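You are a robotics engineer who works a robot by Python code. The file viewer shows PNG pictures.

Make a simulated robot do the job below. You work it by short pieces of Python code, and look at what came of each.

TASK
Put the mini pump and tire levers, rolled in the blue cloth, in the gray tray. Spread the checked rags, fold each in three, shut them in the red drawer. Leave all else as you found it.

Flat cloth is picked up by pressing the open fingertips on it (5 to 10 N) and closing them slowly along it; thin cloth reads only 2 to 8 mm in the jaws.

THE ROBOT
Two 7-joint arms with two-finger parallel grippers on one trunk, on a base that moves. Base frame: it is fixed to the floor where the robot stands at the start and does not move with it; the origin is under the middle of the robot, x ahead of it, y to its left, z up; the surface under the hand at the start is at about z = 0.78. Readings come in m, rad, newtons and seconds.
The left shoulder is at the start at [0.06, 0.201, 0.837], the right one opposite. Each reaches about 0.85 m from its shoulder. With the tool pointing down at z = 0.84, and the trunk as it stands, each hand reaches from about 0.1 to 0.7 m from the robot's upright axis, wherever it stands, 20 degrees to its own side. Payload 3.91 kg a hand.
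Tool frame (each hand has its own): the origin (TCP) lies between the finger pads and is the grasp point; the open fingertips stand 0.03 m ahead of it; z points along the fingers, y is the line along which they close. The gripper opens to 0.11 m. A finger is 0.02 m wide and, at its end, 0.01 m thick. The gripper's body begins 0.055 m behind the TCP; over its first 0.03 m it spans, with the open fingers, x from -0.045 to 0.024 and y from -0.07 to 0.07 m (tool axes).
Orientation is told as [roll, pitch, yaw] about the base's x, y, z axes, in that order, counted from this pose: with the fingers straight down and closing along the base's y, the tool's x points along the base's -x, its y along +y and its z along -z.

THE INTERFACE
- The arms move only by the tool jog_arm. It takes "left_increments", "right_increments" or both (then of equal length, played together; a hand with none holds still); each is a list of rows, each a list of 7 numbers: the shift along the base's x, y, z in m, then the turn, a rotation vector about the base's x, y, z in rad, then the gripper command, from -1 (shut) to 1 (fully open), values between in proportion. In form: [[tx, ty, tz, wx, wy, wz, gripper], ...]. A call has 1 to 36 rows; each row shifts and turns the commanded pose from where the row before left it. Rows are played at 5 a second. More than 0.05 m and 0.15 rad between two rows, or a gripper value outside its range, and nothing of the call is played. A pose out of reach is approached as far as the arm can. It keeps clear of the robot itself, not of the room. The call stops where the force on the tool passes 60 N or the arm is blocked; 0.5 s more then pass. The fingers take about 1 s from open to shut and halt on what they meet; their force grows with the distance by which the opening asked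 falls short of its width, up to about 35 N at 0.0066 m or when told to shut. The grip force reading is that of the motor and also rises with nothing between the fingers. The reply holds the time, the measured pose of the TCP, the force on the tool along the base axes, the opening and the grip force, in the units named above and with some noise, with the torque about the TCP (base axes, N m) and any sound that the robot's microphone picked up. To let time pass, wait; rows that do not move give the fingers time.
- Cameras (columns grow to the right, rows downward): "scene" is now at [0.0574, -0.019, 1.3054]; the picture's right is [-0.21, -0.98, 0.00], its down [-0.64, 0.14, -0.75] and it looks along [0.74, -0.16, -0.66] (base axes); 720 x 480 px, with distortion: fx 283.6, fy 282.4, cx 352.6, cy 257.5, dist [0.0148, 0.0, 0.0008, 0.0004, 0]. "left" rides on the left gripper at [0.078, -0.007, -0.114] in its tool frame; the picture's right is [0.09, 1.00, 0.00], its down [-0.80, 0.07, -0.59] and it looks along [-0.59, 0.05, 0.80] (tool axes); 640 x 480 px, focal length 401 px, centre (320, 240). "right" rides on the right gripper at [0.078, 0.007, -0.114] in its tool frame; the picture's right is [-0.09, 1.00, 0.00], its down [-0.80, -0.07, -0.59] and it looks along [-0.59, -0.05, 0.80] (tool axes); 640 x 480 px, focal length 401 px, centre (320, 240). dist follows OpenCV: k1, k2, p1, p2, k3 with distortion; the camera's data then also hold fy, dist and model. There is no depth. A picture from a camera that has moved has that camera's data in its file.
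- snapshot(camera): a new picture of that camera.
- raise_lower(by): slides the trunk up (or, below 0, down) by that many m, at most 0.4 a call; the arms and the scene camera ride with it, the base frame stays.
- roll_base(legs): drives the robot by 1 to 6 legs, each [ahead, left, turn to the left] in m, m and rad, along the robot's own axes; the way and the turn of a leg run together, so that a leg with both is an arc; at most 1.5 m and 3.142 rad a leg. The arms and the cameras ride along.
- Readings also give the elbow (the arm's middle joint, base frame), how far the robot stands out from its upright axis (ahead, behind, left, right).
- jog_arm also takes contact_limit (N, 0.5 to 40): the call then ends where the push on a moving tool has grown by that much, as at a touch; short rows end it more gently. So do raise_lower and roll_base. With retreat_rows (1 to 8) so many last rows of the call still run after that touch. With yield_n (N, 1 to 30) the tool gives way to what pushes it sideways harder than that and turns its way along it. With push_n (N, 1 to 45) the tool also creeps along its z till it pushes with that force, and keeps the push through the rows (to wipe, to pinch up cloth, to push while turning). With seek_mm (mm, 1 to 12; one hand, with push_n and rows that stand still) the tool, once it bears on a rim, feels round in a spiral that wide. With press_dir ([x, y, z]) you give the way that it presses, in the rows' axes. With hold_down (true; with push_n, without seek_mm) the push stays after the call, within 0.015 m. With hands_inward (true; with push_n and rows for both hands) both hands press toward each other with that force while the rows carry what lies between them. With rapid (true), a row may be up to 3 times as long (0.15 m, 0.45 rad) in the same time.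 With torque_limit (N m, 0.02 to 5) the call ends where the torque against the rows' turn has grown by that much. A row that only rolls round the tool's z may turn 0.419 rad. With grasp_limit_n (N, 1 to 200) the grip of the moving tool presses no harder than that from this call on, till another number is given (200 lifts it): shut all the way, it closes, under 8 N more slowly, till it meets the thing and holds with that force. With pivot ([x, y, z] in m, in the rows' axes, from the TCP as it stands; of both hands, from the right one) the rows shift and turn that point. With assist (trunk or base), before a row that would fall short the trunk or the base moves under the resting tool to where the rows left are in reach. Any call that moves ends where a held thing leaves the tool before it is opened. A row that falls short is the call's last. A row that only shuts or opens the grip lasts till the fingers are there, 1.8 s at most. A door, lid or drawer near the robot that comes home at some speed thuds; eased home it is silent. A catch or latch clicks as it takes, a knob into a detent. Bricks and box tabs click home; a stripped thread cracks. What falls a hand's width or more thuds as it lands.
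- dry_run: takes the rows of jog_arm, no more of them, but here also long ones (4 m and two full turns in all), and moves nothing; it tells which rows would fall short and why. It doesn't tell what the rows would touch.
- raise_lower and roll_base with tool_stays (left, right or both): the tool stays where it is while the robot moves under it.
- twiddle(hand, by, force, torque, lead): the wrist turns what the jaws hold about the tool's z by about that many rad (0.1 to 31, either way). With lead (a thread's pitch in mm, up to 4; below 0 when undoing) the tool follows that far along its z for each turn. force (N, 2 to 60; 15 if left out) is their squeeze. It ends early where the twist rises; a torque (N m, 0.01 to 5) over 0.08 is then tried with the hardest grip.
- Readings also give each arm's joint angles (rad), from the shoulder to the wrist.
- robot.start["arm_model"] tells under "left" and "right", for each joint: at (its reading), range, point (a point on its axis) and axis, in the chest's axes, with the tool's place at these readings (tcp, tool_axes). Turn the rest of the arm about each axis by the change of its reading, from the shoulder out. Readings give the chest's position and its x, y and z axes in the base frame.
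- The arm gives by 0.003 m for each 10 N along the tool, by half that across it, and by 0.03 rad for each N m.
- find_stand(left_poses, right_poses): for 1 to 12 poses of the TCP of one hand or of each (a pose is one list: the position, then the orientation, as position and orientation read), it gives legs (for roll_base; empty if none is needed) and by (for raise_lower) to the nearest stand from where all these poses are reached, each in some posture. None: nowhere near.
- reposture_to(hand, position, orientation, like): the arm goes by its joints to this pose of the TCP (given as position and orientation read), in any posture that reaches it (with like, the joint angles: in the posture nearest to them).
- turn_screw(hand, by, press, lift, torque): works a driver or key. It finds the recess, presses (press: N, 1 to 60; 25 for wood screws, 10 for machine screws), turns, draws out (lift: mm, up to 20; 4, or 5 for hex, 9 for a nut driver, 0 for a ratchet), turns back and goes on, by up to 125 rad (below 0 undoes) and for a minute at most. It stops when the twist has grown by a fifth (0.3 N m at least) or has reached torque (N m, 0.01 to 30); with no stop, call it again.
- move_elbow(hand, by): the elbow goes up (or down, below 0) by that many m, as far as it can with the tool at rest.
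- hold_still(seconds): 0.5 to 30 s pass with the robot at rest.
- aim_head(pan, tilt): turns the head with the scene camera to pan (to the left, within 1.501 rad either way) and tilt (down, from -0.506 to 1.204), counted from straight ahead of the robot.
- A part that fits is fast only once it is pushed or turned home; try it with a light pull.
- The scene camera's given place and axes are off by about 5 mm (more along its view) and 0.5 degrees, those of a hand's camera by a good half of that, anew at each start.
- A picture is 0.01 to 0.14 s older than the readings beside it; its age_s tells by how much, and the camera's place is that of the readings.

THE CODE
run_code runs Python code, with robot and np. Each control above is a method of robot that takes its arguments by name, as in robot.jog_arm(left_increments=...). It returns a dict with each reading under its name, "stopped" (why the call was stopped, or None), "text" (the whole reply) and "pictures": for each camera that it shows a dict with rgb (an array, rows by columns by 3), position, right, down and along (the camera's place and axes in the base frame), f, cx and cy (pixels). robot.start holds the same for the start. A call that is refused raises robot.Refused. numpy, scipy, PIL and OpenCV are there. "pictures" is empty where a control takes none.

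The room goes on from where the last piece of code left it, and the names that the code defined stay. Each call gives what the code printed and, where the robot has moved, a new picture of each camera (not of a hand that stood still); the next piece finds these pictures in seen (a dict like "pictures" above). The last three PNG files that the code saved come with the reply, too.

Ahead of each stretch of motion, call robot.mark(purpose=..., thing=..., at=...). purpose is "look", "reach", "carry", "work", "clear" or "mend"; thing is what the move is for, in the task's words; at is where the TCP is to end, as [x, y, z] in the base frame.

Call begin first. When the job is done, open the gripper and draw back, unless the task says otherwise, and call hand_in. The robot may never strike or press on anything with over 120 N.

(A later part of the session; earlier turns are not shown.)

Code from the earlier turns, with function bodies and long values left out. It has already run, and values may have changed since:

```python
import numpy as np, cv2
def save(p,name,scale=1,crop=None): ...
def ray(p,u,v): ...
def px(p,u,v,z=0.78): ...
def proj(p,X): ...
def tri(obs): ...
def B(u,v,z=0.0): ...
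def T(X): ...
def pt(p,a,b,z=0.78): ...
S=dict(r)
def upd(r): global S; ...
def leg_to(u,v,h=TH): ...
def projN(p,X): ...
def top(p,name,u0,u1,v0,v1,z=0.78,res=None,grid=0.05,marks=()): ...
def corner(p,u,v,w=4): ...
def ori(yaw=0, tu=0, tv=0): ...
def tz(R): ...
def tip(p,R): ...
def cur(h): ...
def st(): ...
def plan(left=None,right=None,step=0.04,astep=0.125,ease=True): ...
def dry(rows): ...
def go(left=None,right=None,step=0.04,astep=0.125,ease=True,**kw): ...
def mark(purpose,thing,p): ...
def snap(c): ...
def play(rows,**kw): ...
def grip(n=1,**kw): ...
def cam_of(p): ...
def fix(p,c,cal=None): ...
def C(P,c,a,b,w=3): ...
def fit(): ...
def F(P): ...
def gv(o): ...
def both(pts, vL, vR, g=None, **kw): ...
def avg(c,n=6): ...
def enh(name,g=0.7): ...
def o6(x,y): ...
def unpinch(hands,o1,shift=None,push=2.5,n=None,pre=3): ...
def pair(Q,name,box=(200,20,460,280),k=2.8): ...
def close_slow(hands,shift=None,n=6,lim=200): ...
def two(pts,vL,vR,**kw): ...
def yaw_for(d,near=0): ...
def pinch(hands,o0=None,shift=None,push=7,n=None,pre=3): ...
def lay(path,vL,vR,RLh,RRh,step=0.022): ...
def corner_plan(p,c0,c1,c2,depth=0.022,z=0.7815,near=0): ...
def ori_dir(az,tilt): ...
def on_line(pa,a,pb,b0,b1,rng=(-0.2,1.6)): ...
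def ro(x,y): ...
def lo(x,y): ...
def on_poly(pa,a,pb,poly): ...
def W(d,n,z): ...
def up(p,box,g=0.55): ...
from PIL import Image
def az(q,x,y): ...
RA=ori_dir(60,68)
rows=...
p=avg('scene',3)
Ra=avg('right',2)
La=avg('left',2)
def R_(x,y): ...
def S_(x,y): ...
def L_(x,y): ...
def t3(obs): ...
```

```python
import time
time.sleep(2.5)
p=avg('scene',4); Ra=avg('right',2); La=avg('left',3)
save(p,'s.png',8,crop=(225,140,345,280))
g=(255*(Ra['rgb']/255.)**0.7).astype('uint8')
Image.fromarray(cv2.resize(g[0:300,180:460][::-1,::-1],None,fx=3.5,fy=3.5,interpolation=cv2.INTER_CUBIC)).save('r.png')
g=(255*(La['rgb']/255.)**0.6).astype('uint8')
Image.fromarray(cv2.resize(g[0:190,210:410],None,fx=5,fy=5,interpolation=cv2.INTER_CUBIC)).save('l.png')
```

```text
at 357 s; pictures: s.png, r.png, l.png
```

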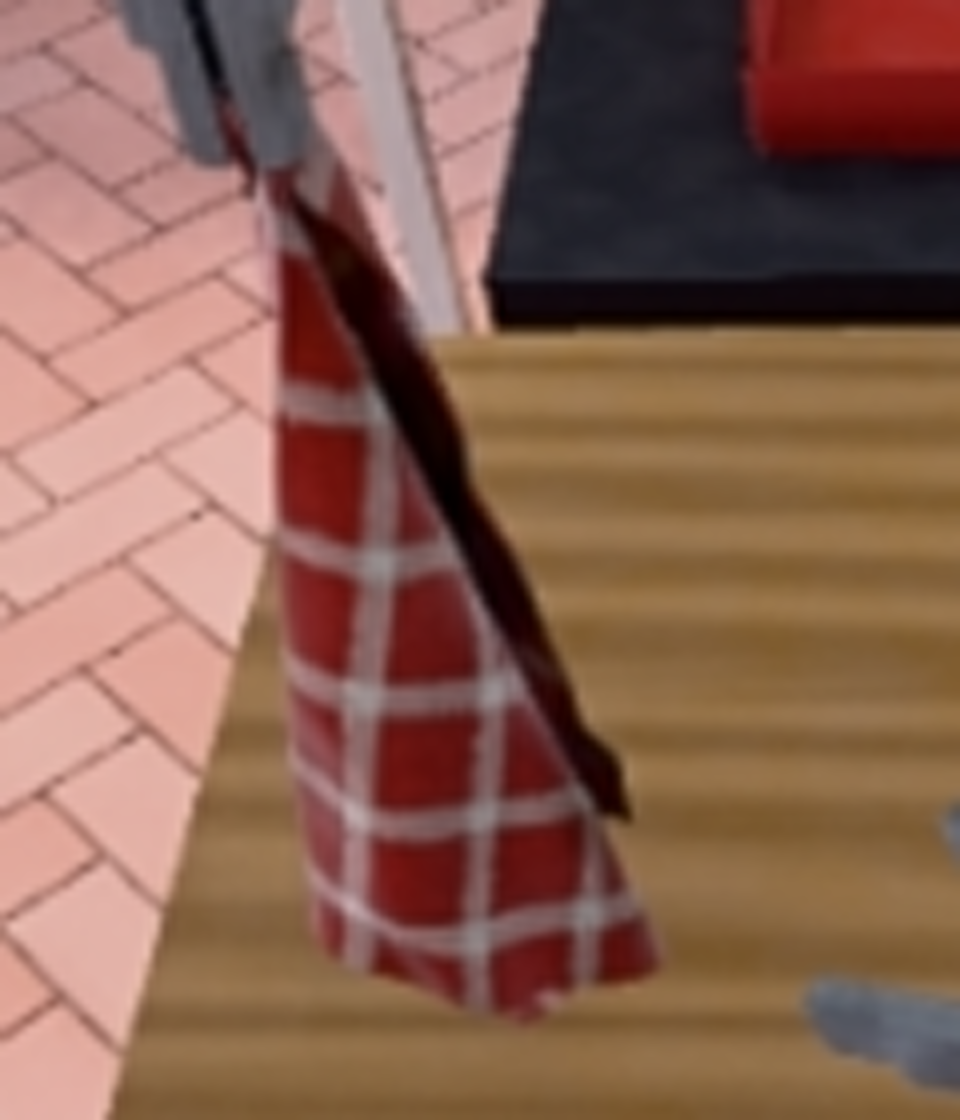

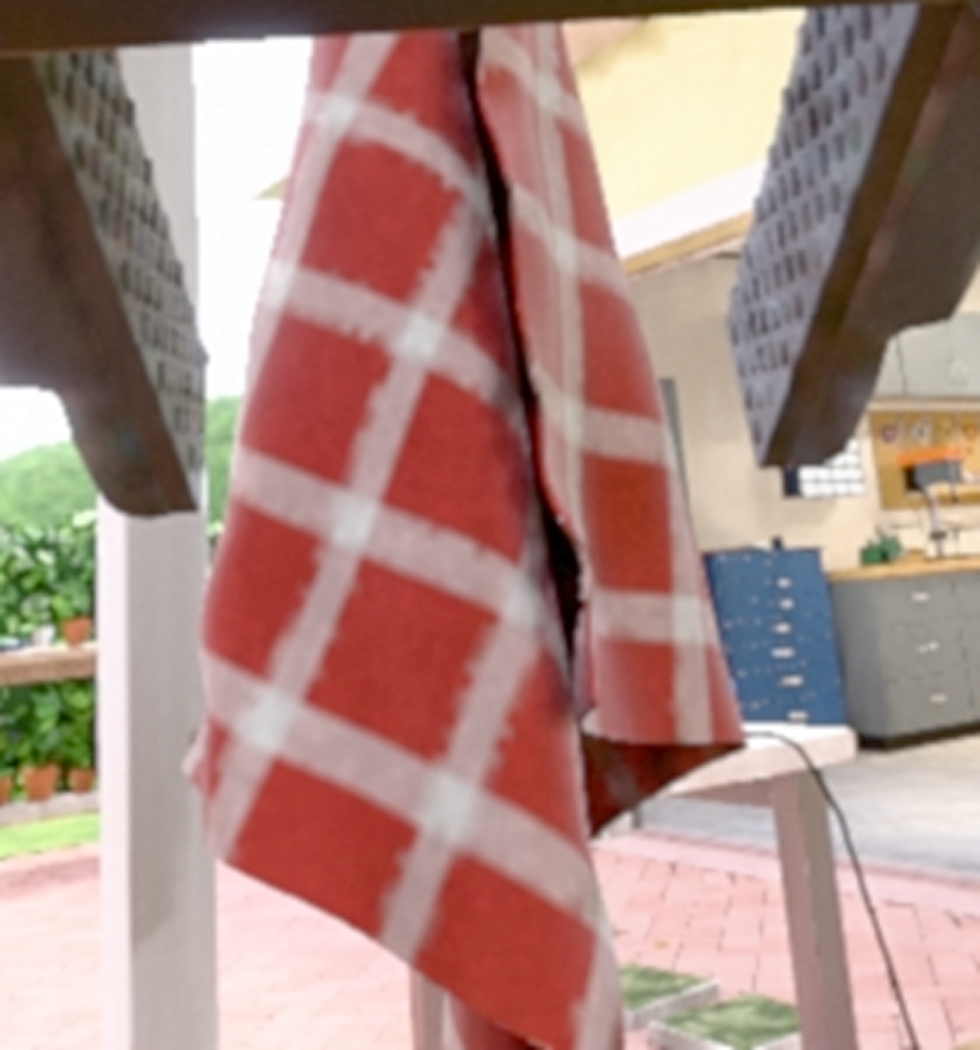

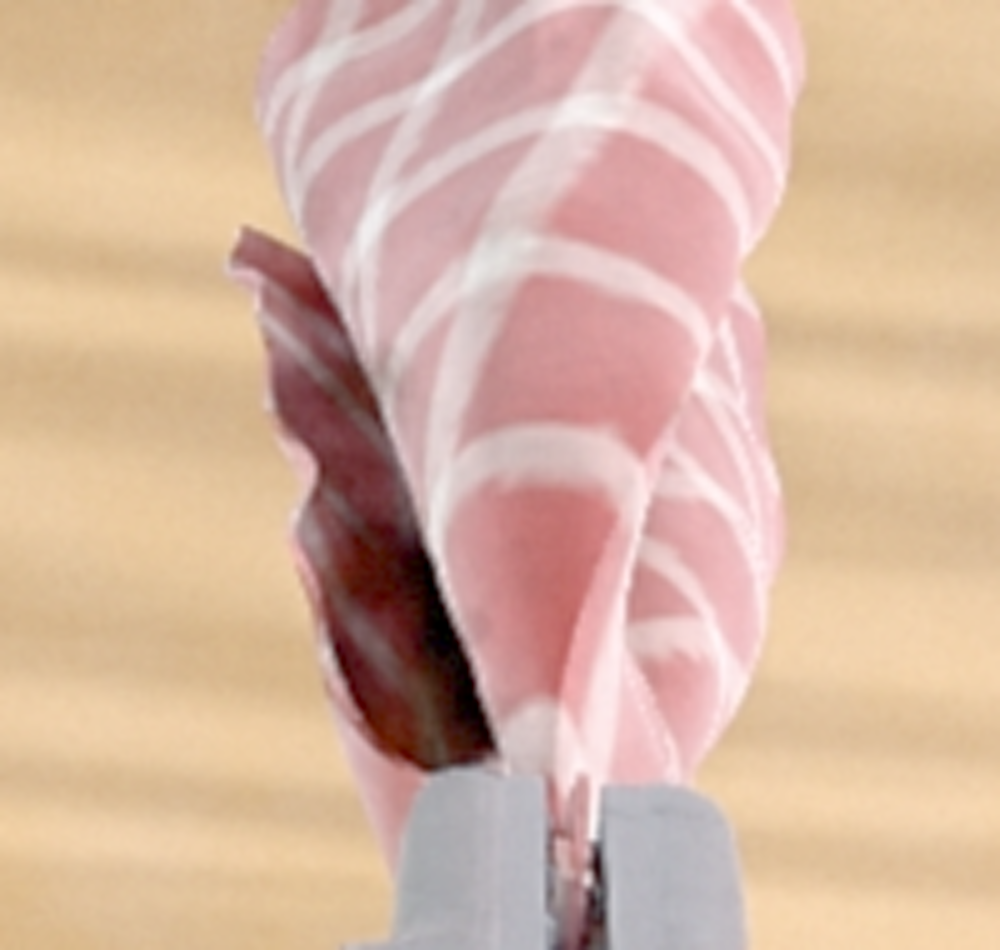

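```python
r=tri([(p,*S_(630,818)),(La,*L_(245,228))]); print('corner',np.round(T(r[0]),4),r[1], (np.array([459.5,299.5])-proj(Ra,r[0]))*3.5)
r=tri([(p,*S_(622,770)),(La,*L_(232,265))]); print('c2',np.round(T(r[0]),4),r[1], (np.array([459.5,299.5])-proj(Ra,r[0]))*3.5)
for s_,r_ in [((355,915),(265,720)),((478,940),(450,805)),((590,910),(605,925)),((355,820),(355,522)),((480,820),(525,600)),((360,698),(420,338)),((492,688),(525,410)),((378,565),(338,112)),((378,565),(480,200)),
              ((478,940),(265,720)),((590,910),(450,805)),((480,820),(355,522)),((492,688),(420,338)),((585,800),(525,600))]:
    print(s_,r_,t3([(Ra,*R_(*r_)),(p,*S_(*s_))]))
```

```text
corner [0.5264 1.1495 0.9482] [array([ 0.1, -0. ]), array([ 0.3, -0.2])] [596.964  686.9702]
c2 [0.5284 1.1495 0.9676] [array([ 0., -0.]), array([ 0.1, -0.1])] [594.8497 578.4648]
(355, 915) (265, 720) (array([0.4932, 1.2281, 0.9434]), [[0.4, -0.3], [0.0, -0.1]])
(478, 940) (450, 805) (array([0.5108, 1.1954, 0.9212]), [[10.2, -7.9], [1.3, -3.3]])
(590, 910) (605, 925) (array([0.5322, 1.1681, 0.9018]), [[4.5, -3.8], [0.6, -1.4]])
(355, 820) (355, 522) (array([0.5065, 1.2189, 0.9803]), [[7.6, -5.4], [1.3, -2.8]])
(480, 820) (525, 600) (array([0.5274, 1.1885, 0.9593]), [[11.0, -7.8], [2.0, -3.6]])
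(360, 698) (420, 338) (array([0.519 , 1.2089, 1.0194]), [[9.4, -6.4], [2.1, -3.5]])
(492, 688) (525, 410) (array([0.5332, 1.1806, 1.0018]), [[3.7, -2.7], [0.8, -1.3]])
(378, 565) (338, 112) (array([0.5028, 1.1937, 1.073 ]), [[-0.2, 0.2], [-0.1, 0.1]])
(378, 565) (480, 200) (array([0.5346, 1.1996, 1.0519]), [[7.2, -5.0], [1.9, -2.7]])
(478, 940) (265, 720) (array([0.4783, 1.1893, 0.9476]), [[-1.6, 1.2], [-0.2, 0.5]])
(590, 910) (450, 805) (array([0.5021, 1.1622, 0.9313]), [[-1.9, 1.6], [-0.2, 0.6]])
(480, 820) (355, 522) (array([0.496 , 1.1842, 0.9824]), [[0.0, -0.0], [0.0, -0.0]])
(492, 688) (420, 338) (array([0.5107, 1.1765, 1.0192]), [[-1.3, 0.9], [-0.3, 0.4]])
(585, 800) (525, 600) (array([0.519 , 1.1599, 0.9647]), [[-0.0, -0.0], [-0.0, -0.0]])
at 357 s; pictures: none, as the robot has not moved
```

```python
E=np.array([0.527,1.1495,0.958])
for az_ in (0,8,15):
    Rg=ori_dir(az_,68); d=T(tz(Rg)) if False else np.array([np.sin(np.radians(68))*np.cos(np.radians(az_)),np.sin(np.radians(68))*np.sin(np.radians(az_)),-np.cos(np.radians(68))])
    y=np.array([-np.sin(np.radians(az_)),np.cos(np.radians(az_)),0])
    cg=E-0.011*y
    rows=plan(right=[(cg-0.07*d-0.01*y,Rg,0.03),(cg,Rg,0.03)],step=[0.03,0.015])
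    print(az_,len(rows['right']),dry(rows)['text'][:500])
print([ (j['range']) for j in robot.start['arm_model']['right']['joints']] if 'joints' in robot.start['arm_model']['right'] else robot.start['arm_model']['right'])
```

```text
0 15 right hand would fall short: row 5, 6, 7, 8, 9 (row 5: the arm would meet the robot's body; short by 0.011 m and 0.105 rad; another posture of the arm reaches the last pose; with assist the robot looks for a place from which the rows are in reach)
8 13 right hand would fall short: row 5, 6, 7, 8 (row 5: the arm would meet the robot's body; short by 0.009 m and 0.087 rad; another posture of the arm reaches the last pose; with assist the robot looks for a place from which the rows are in reach)
15 13 right hand would fall short: row 5, 6, 7 (row 5: the arm would meet the robot's body; short by 0.012 m and 0.122 rad; another posture of the arm reaches the last pose; with assist the robot looks for a place from which the rows are in reach)
{'at': [-0.22131, 0.23754, -0.05393, 1.21039, -0.33807, 1.74306, 0.11764], 'range': [[-2.25147, 2.25147], [-1.46608, 2.05949], [-2.56563, 2.56563], [0.03491, 2.6529], [-2.86234, 2.86234], [-2.00713, 2.00713], [-3.00197, 3.00197]], 'point': [[0.0587, -0.146, -0.1508], [0.0585, -0.2011, 0.0004], [0.0816, -0.23, 0.0948], [0.1355, -0.2973, 0.3152], [0.2331, -0.2857, 0.3326], [0.4405, -0.2611, 0.3698], [0.4408, -0.2612, 0.2998]], 'axis': [[0.0017, 0.3426, -0.9395], [-0.2201, 0.9166, 0.3338], [0.2278, -0.2845, 0.9312], [-0.1686, 0.9304, 0.3255], [0.9777, 0.1159, 0.175], [-0.1176, 0.9931, -0.0011], [0.0037, -0.0006, -1.0]], 'slides': [False, False, False, False, False, False, False], 'tcp': [0.4413, -0.2612, 0.1648], 'tool_axes': [[-1.0, -0.0002, -0.0037], [-0.0002, 1.0, -0.0006], [0.0037, -0.0006, -1.0]]}
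at 357 s; pictures: scene
```

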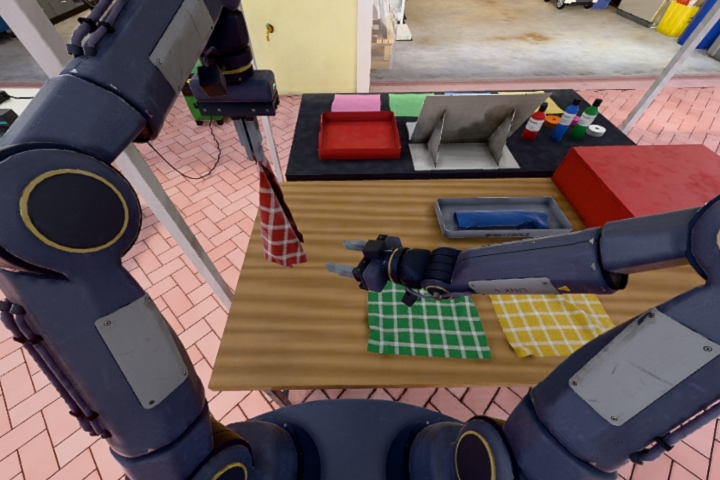

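```python
mark('reach','red checked rag',(0.528,1.166,0.958))
dA=np.array([np.sin(np.radians(68))*0.5,np.sin(np.radians(68))*0.866,-np.cos(np.radians(68))]); yA=np.array([-0.866,0.5,0])
E=np.array([0.5276,1.166,0.958])
rows=plan(left=[((0.49,1.20,1.205),ori(52),0.0)],right=[(E-0.011*yA-0.085*dA,RA,0.03)],step=0.012,astep=0.08)
print(len(rows['left']),dry(rows)['text'][:400])
play(rows); upd(robot.hold_still(seconds=2.0)); time.sleep(2.7); st()
```

```text
13 every row is in reach
left tcp [0.4902 1.2008 1.2047] tip [0.4902 1.2009 1.1747] rpy [ 0.1 -0.3 52.1] open 0.0028 ff 34.2 F [ 0.3  0.3 -0.5] q [-0.571, 0.398, -0.309, 1.033, -0.23, 1.819, 1.148]
right tcp [0.4974 1.092  0.9903] tip [0.5114 1.116  0.9791] rpy [  0.  -68.1  59.7] open 0.0304 ff 0.1 F [-0.7  0.2  0.5] q [-0.223, 0.574, 0.14, 2.054, 2.122, 0.473, -2.855]
base [0.0238 1.0301] -0.001 t 362.2 stopped None chest z 1.0166
at 362 s; pictures: scene, right, left
```

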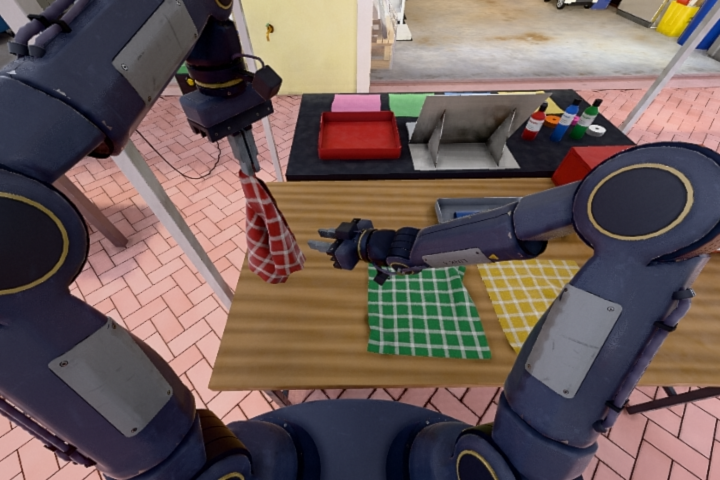

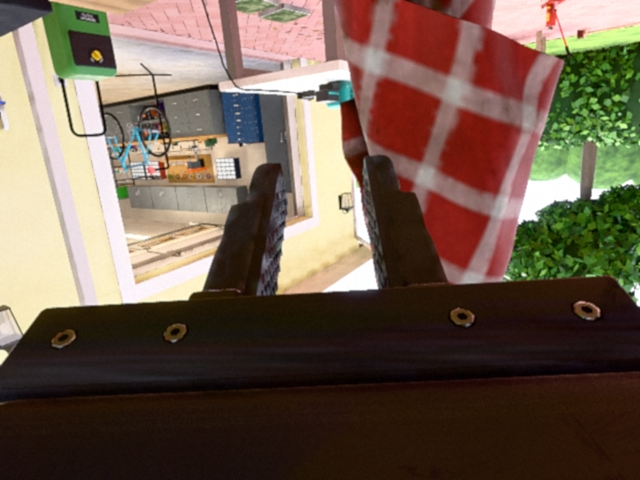

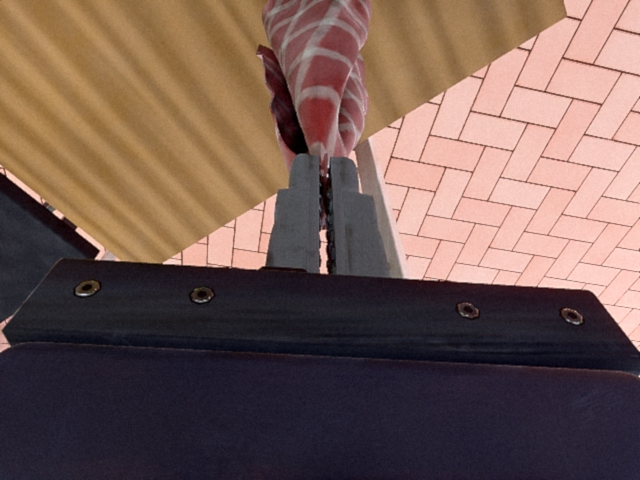

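```python
time.sleep(2.0)
p=avg('scene',4); Ra=avg('right',2); La=avg('left',3)
def show3():
    save(p,'s.png',8,crop=(225,160,345,300))
    g=(255*(Ra['rgb']/255.)**0.7).astype('uint8')
    Image.fromarray(cv2.resize(g[0:300,180:460][::-1,::-1],None,fx=3.5,fy=3.5,interpolation=cv2.INTER_CUBIC)).save('r.png')
    g=(255*(La['rgb']/255.)**0.6).astype('uint8')
    Image.fromarray(cv2.resize(g[0:190,210:410],None,fx=5,fy=5,interpolation=cv2.INTER_CUBIC)).save('l.png')
show3()
def S_(x,y): return (225+x/8-0.5,160+y/8-0.5)
```

```text
at 362 s; pictures: s.png, r.png, l.png
```

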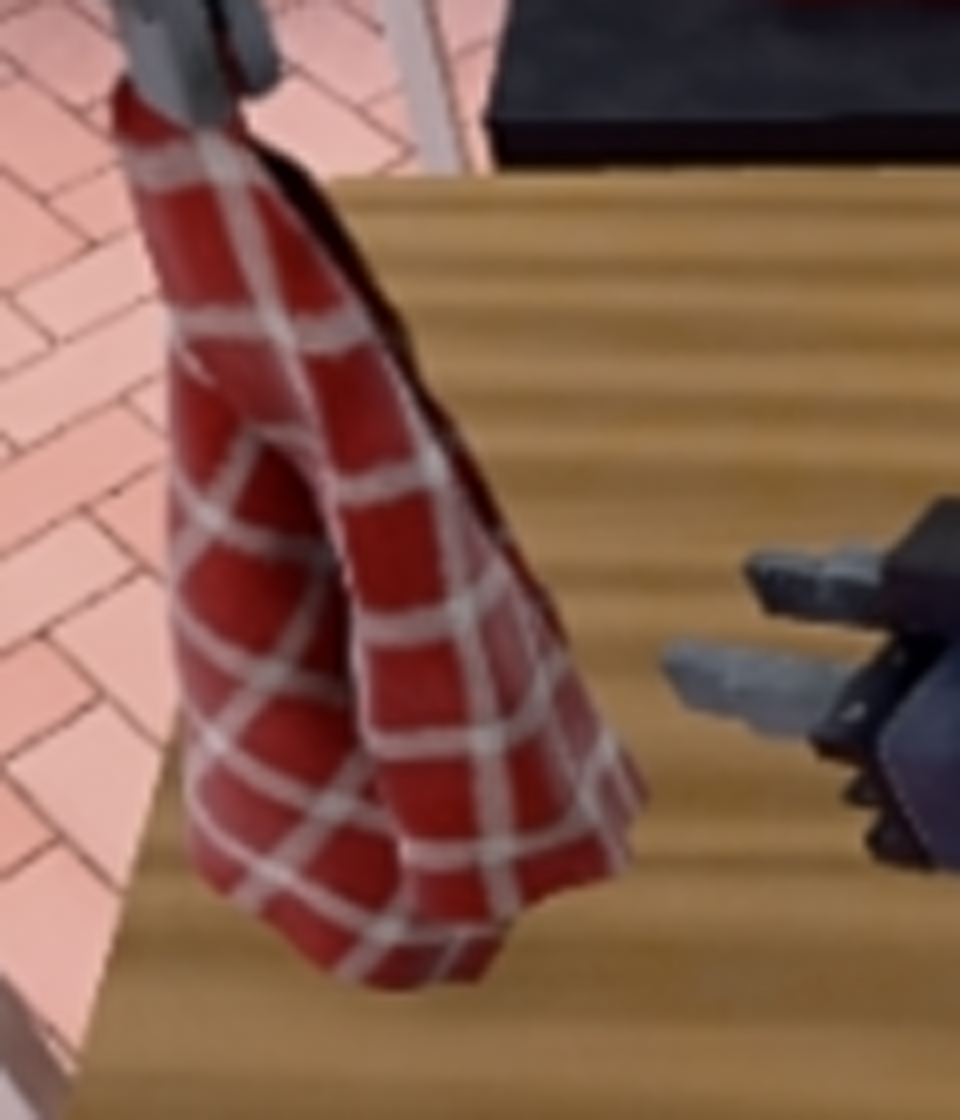

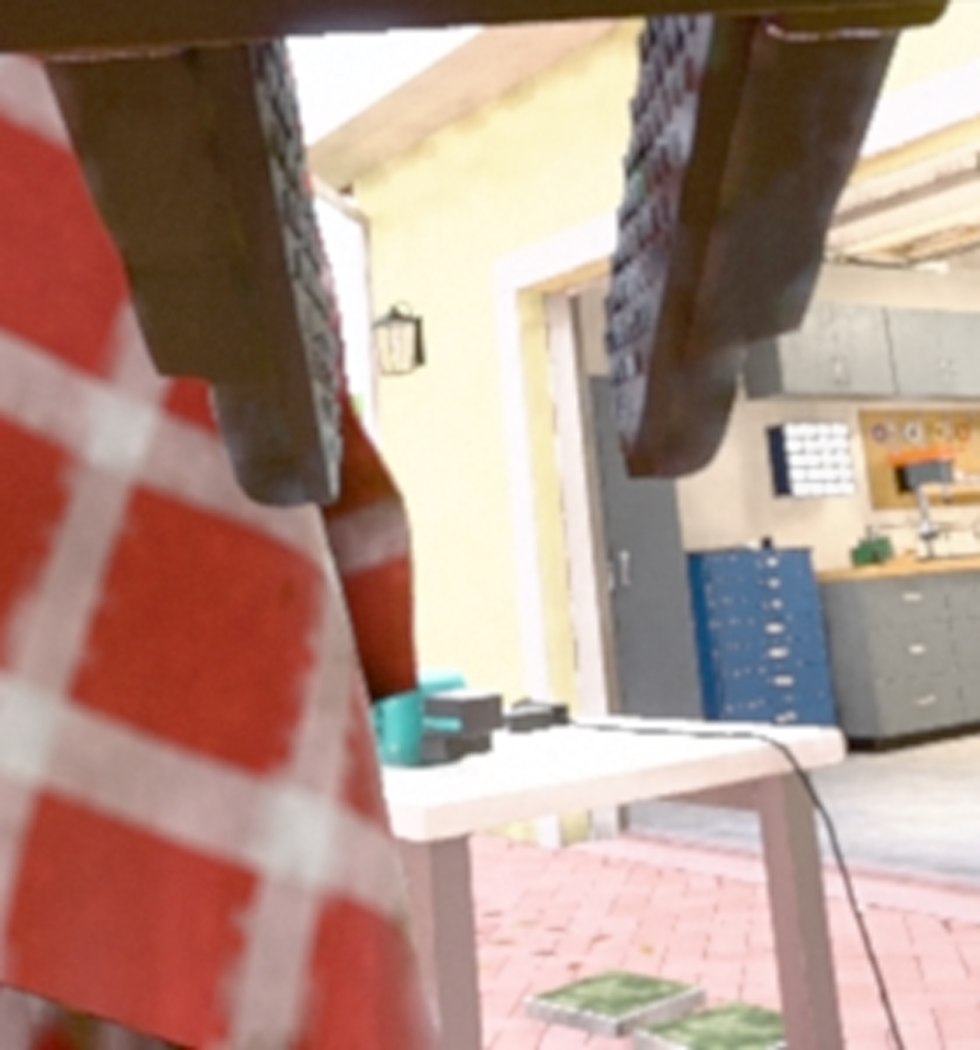

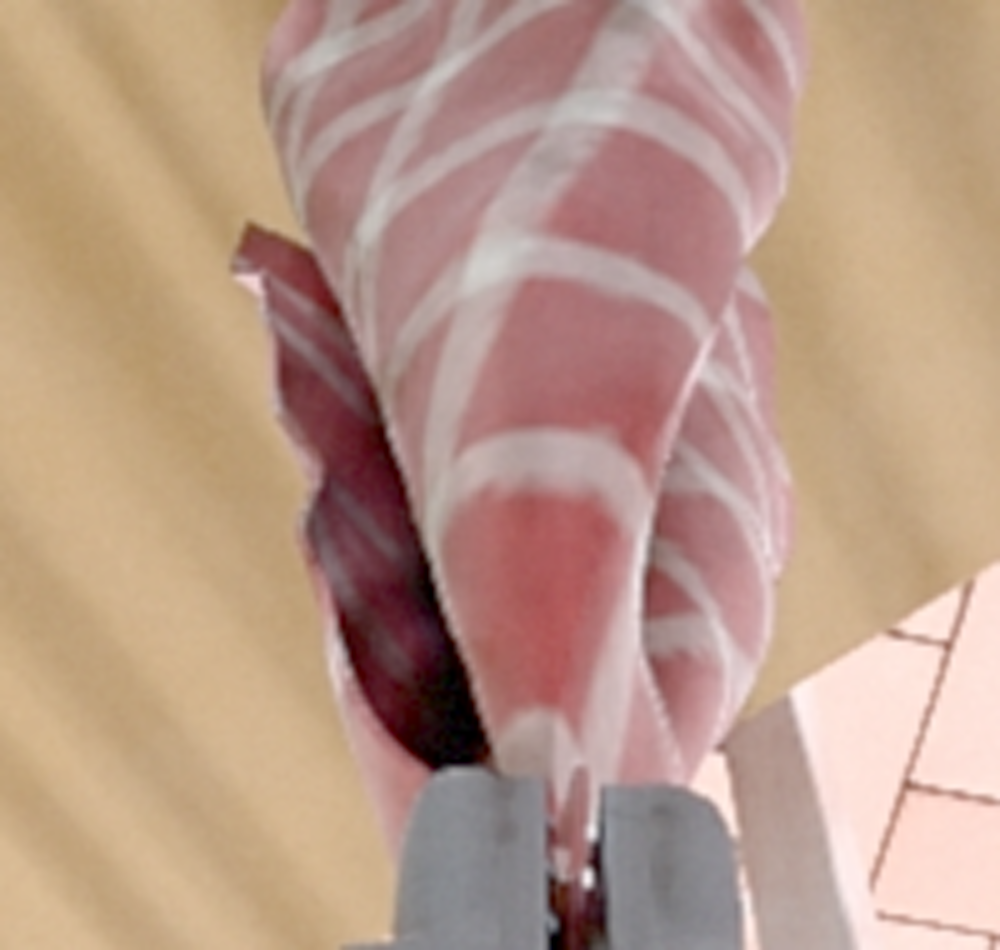

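```python
pr,Rr_=cur('right')
def inR(X): return np.round([ (X-pr)@dA,(X-pr)@yA,(X-pr)@np.cross(dA,yA)],4)
for nm,o in [('corner',[(Ra,*R_(417,688)),(La,*L_(250,222))]),('c2',[(Ra,*R_(412,560)),(La,*L_(233,265))]),('c3',[(Ra,*R_(402,497)),(La,*L_(233,265))]),
             ('front1',[(Ra,*R_(300,850)),(p,*S_(605,755))]),('front2',[(Ra,*R_(20,725)),(p,*S_(585,810))]),('front3',[(Ra,*R_(120,440)),(p,*S_(545,690))])]:
    X,e=t3(o); print(nm,X,e,inR(X))
```

```text
corner [0.529  1.1683 0.9458] [[-1.2, 0.3], [0.7, -0.1]] [ 0.0926  0.0108 -0.0106]
c2 [0.5311 1.1704 0.9641] [[-1.7, 0.4], [1.1, -0.2]] [0.0884 0.01   0.0075]
c3 [0.5292 1.1694 0.9734] [[-1.2, 0.3], [0.7, -0.1]] [0.0833 0.0112 0.0154]
front1 [0.504  1.1579 0.9288] [[-0.2, 0.2], [-0.0, 0.0]] [ 0.0791  0.0272 -0.0344]
front2 [0.4684 1.1568 0.9482] [[0.2, -0.2], [0.0, -0.1]] [ 0.0544  0.0575 -0.0234]
front3 [0.484  1.1647 0.9826] [[-1.0, 0.7], [-0.1, 0.2]] [0.0551 0.048  0.014 ]
at 362 s; pictures: none, as the robot has not moved
```

```python
uA=np.cross(dA,yA)
go(right=[(pr+0.045*dA+0.002*uA,RA,0.03),(pr+0.088*dA+0.002*uA,RA,0.03)],step=[0.02,0.008]); st()
p=avg('scene',1); Ra=avg('right',1); La=avg('left',1); show3()
```

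```text
left tcp [0.4902 1.201  1.205 ] tip [0.4902 1.2011 1.175 ] rpy [ 0.1 -0.2 52.1] open 0.0028 ff 35.0 F [ 0.5  0.4 -0.4] q [-0.572, 0.4, -0.307, 1.028, -0.23, 1.822, 1.148]
right tcp [0.5386 1.1635 0.9596] tip [0.5523 1.1876 0.9484] rpy [  0.1 -68.   60.2] open 0.0304 ff 0.0 F [-0.6  0.   0.4] q [-0.527, 0.813, -0.12, 1.82, 2.19, 0.553, -2.747]
base [0.0238 1.0301] -0.001 t 365.0 stopped None chest z 1.0158
at 365 s; pictures: scene, right, s.png, r.png, l.png
```

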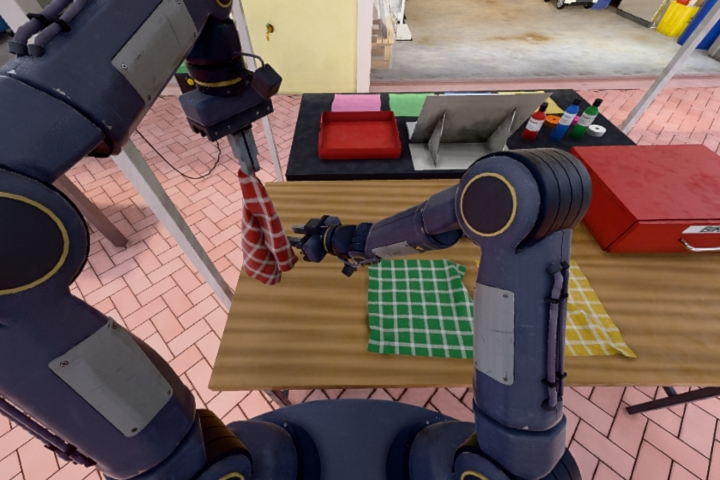

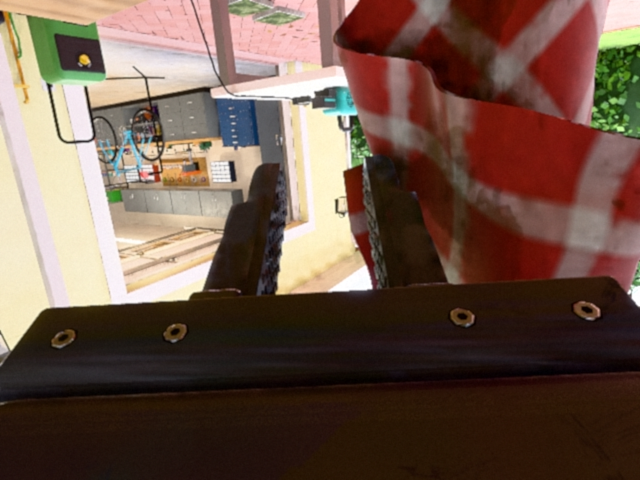

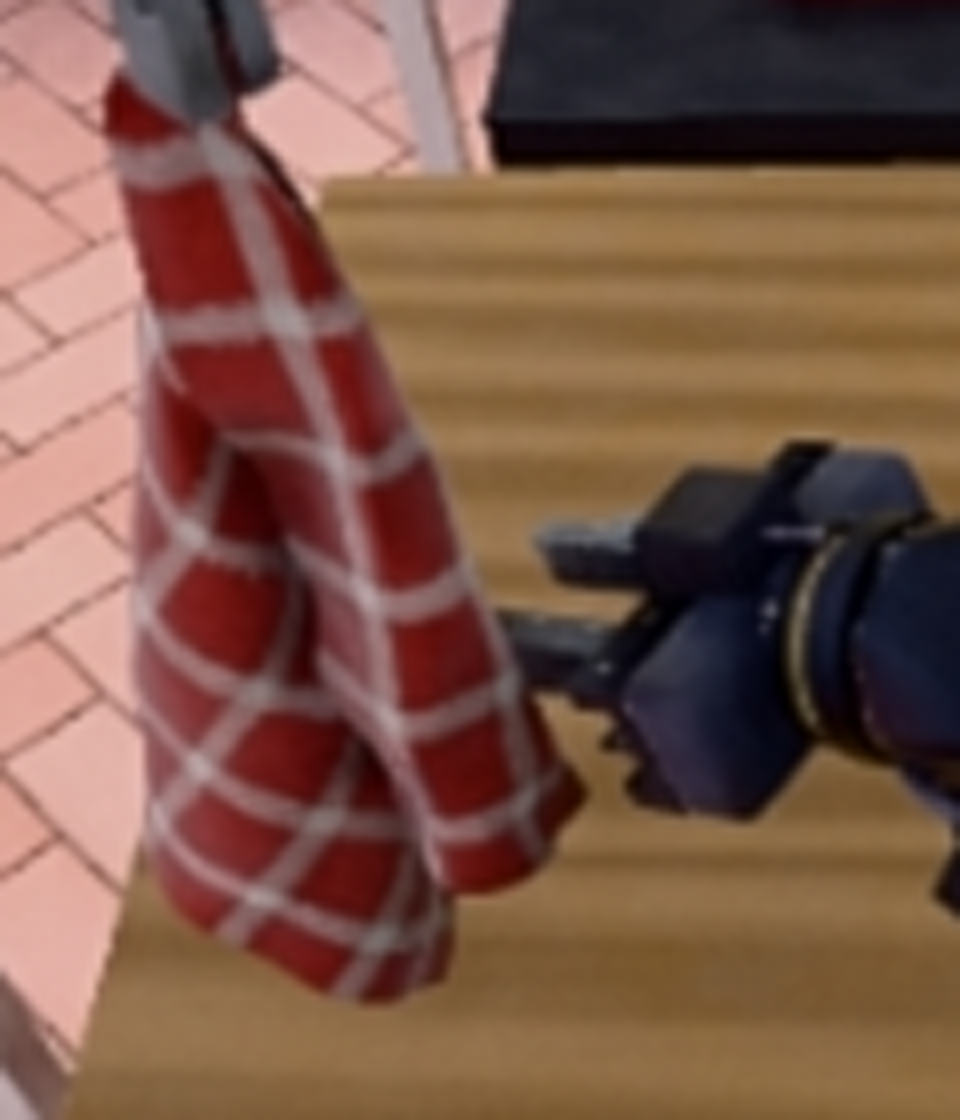

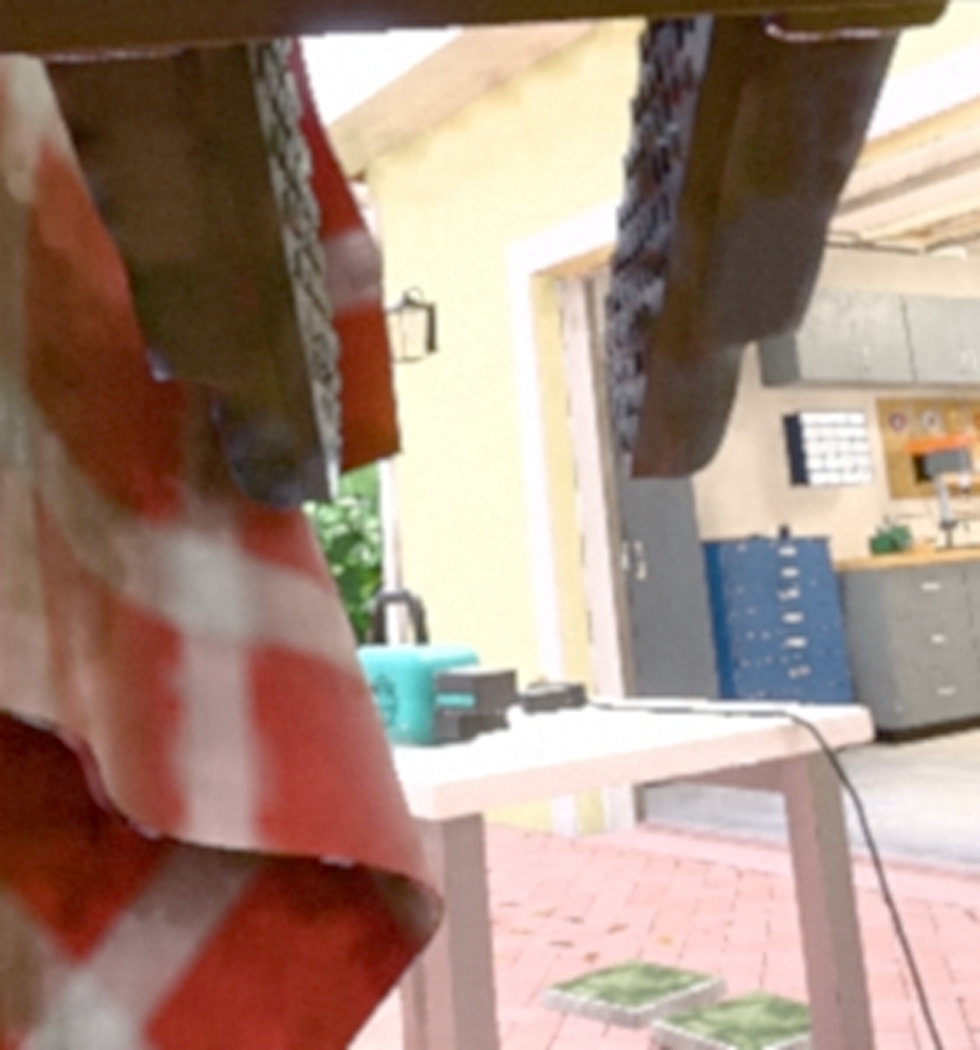

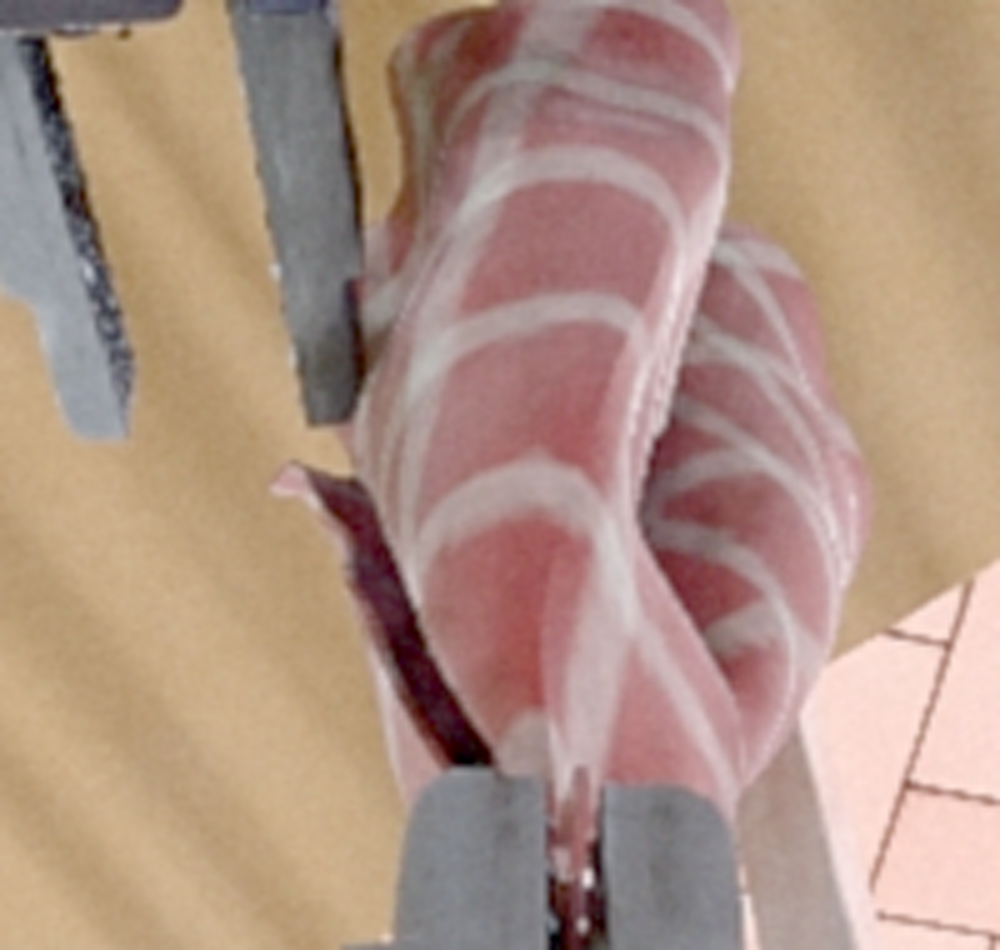

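```python
pc=cur('right')[0]
go(right=[(pc-0.006*yA+0.006*uA,RA,0.03)],step=0.003); upd(robot.hold_still(seconds=1.0)); st()
p=avg('scene',1); Ra=avg('right',1); La=avg('left',1); show3()
```

```text
left tcp [0.4902 1.2011 1.205 ] tip [0.4902 1.2012 1.175 ] rpy [ 0.1 -0.2 52.1] open 0.0028 ff 35.0 F [ 0.2  0.7 -0.3] q [-0.572, 0.4, -0.307, 1.028, -0.23, 1.822, 1.148]
right tcp [0.5446 1.1625 0.9649] tip [0.5586 1.1865 0.9537] rpy [  0.3 -68.   59.5] open 0.0304 ff 0.0 F [-0.7  0.   0.5] q [-0.522, 0.806, -0.115, 1.803, 2.168, 0.534, -2.717]
base [0.0238 1.0301] -0.001 t 367.6 stopped None chest z 1.0157
at 368 s; pictures: scene, right, s.png, r.png, l.png
```

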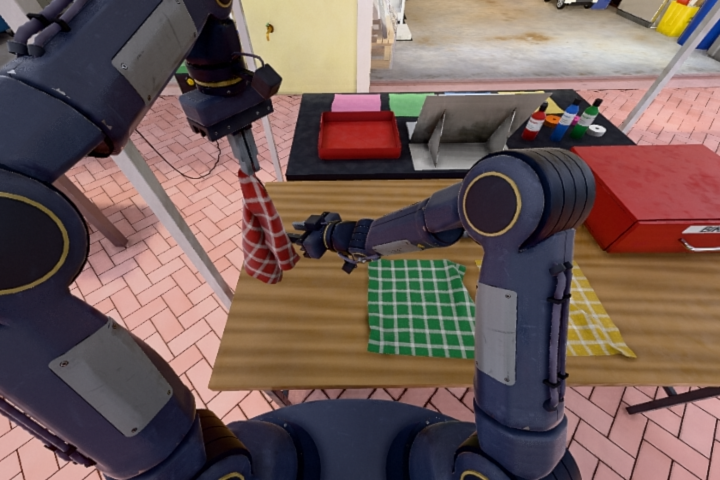

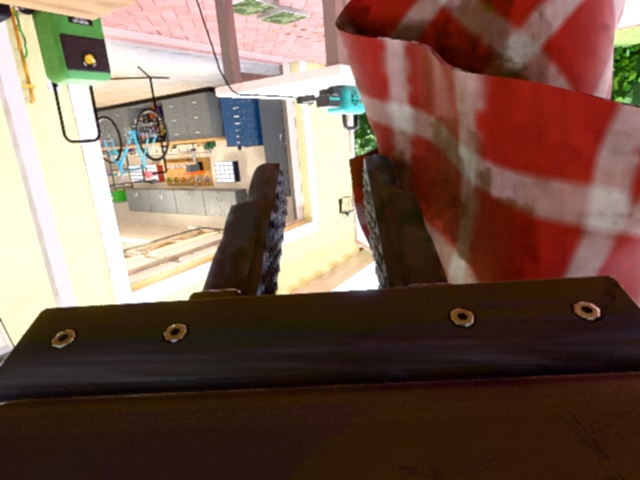

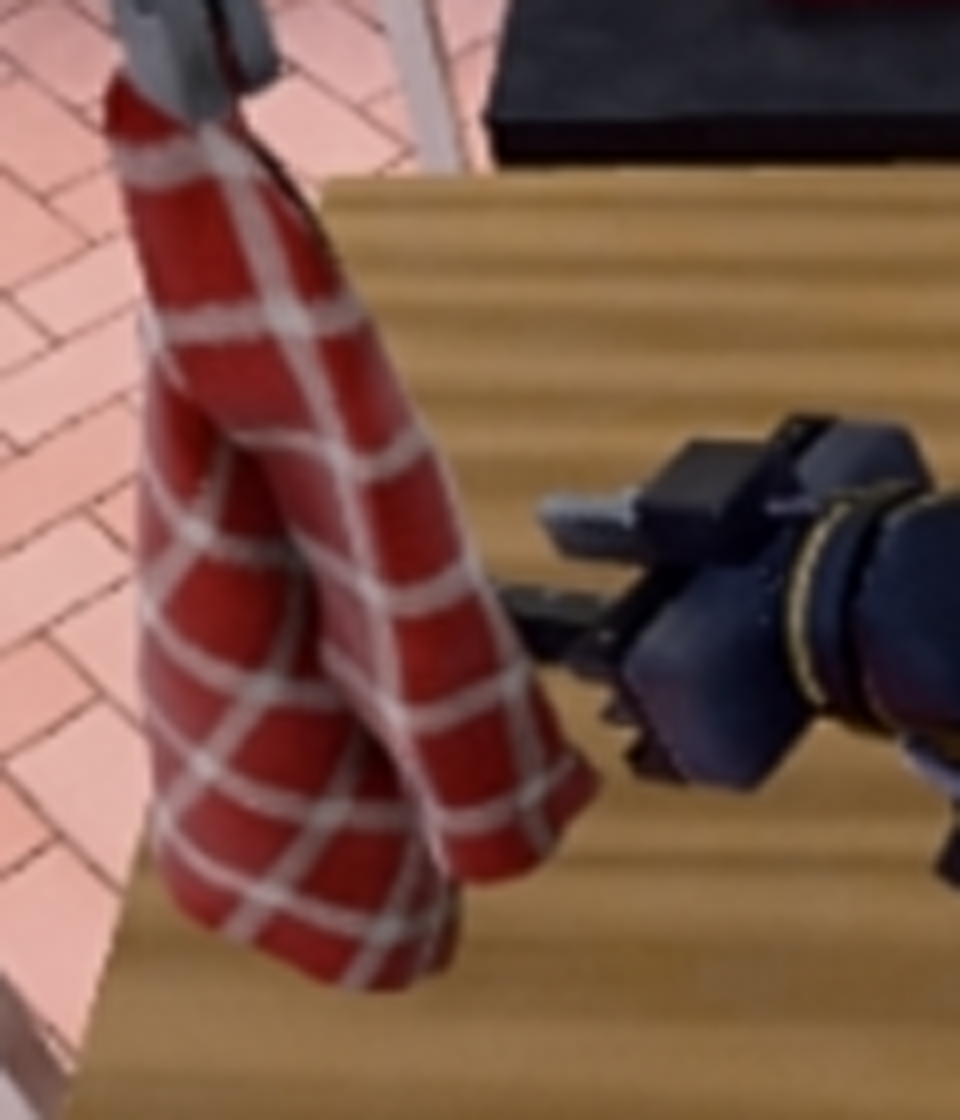

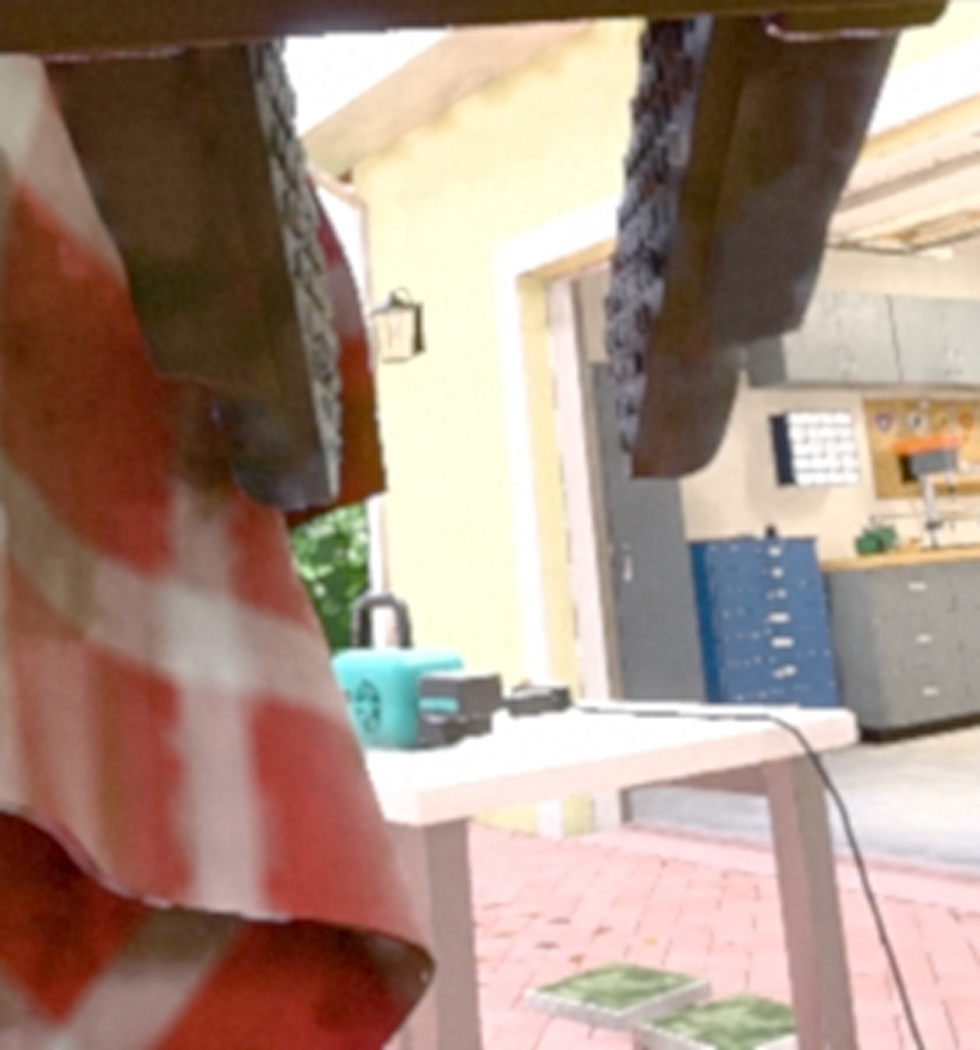

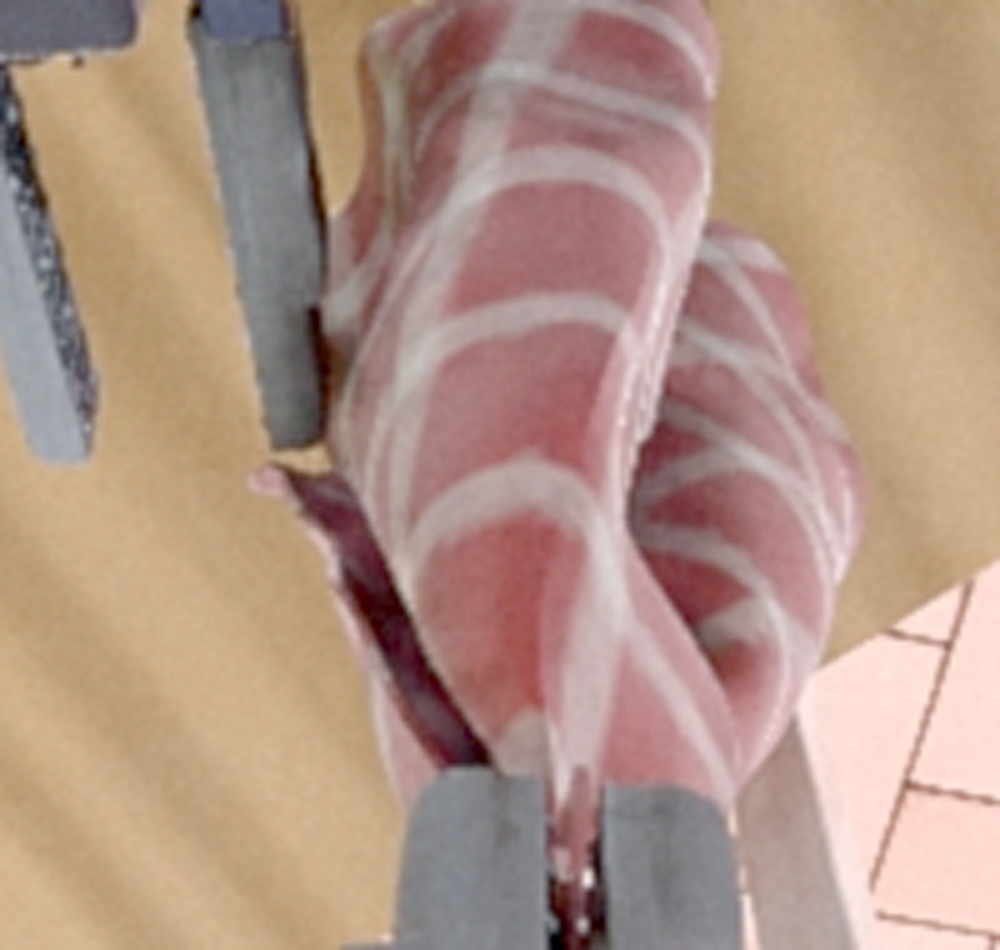

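```python
pc=cur('right')[0]
piv=pc+0.03*dA+0.02*yA
def dirs(az_,t=68):
    a,t=np.radians(az_),np.radians(t)
    d=np.array([np.sin(t)*np.cos(a),np.sin(t)*np.sin(a),-np.cos(t)]); y=np.array([-np.sin(a),np.cos(a),0]); return d,y,np.cross(d,y)
wp=[]
for a_ in (72,85):
    d,y,_=dirs(a_); wp.append((piv-0.03*d-0.02*y+np.array([0,0,-0.003*(a_-60)/25]),ori_dir(a_,68),0.03))
rows=plan(right=wp,step=0.01,astep=0.09); print(dry(rows)['text'][:300])
play(rows); upd(robot.hold_still(seconds=0.8)); st()
p=avg('scene',1); Ra=avg('right',1); La=avg('left',1); show3()
```

```text
every row is in reach
left tcp [0.4902 1.201  1.205 ] tip [0.4903 1.2011 1.175 ] rpy [ 0.1 -0.2 52.1] open 0.0028 ff 34.8 F [ 0.4  0.5 -0.5] q [-0.572, 0.398, -0.307, 1.028, -0.23, 1.822, 1.148]
right tcp [0.5587 1.1668 0.9621] tip [0.5611 1.1945 0.9508] rpy [ -0.2 -67.9  85.1] open 0.0304 ff 0.1 F [-0.9 -0.   0.3] q [-0.387, 0.934, -0.11, 1.47, 1.326, 0.853, -2.169]
base [0.0238 1.0301] -0.001 t 370.1 stopped None chest z 1.0157
at 371 s; pictures: scene, right, s.png, r.png, l.png
```

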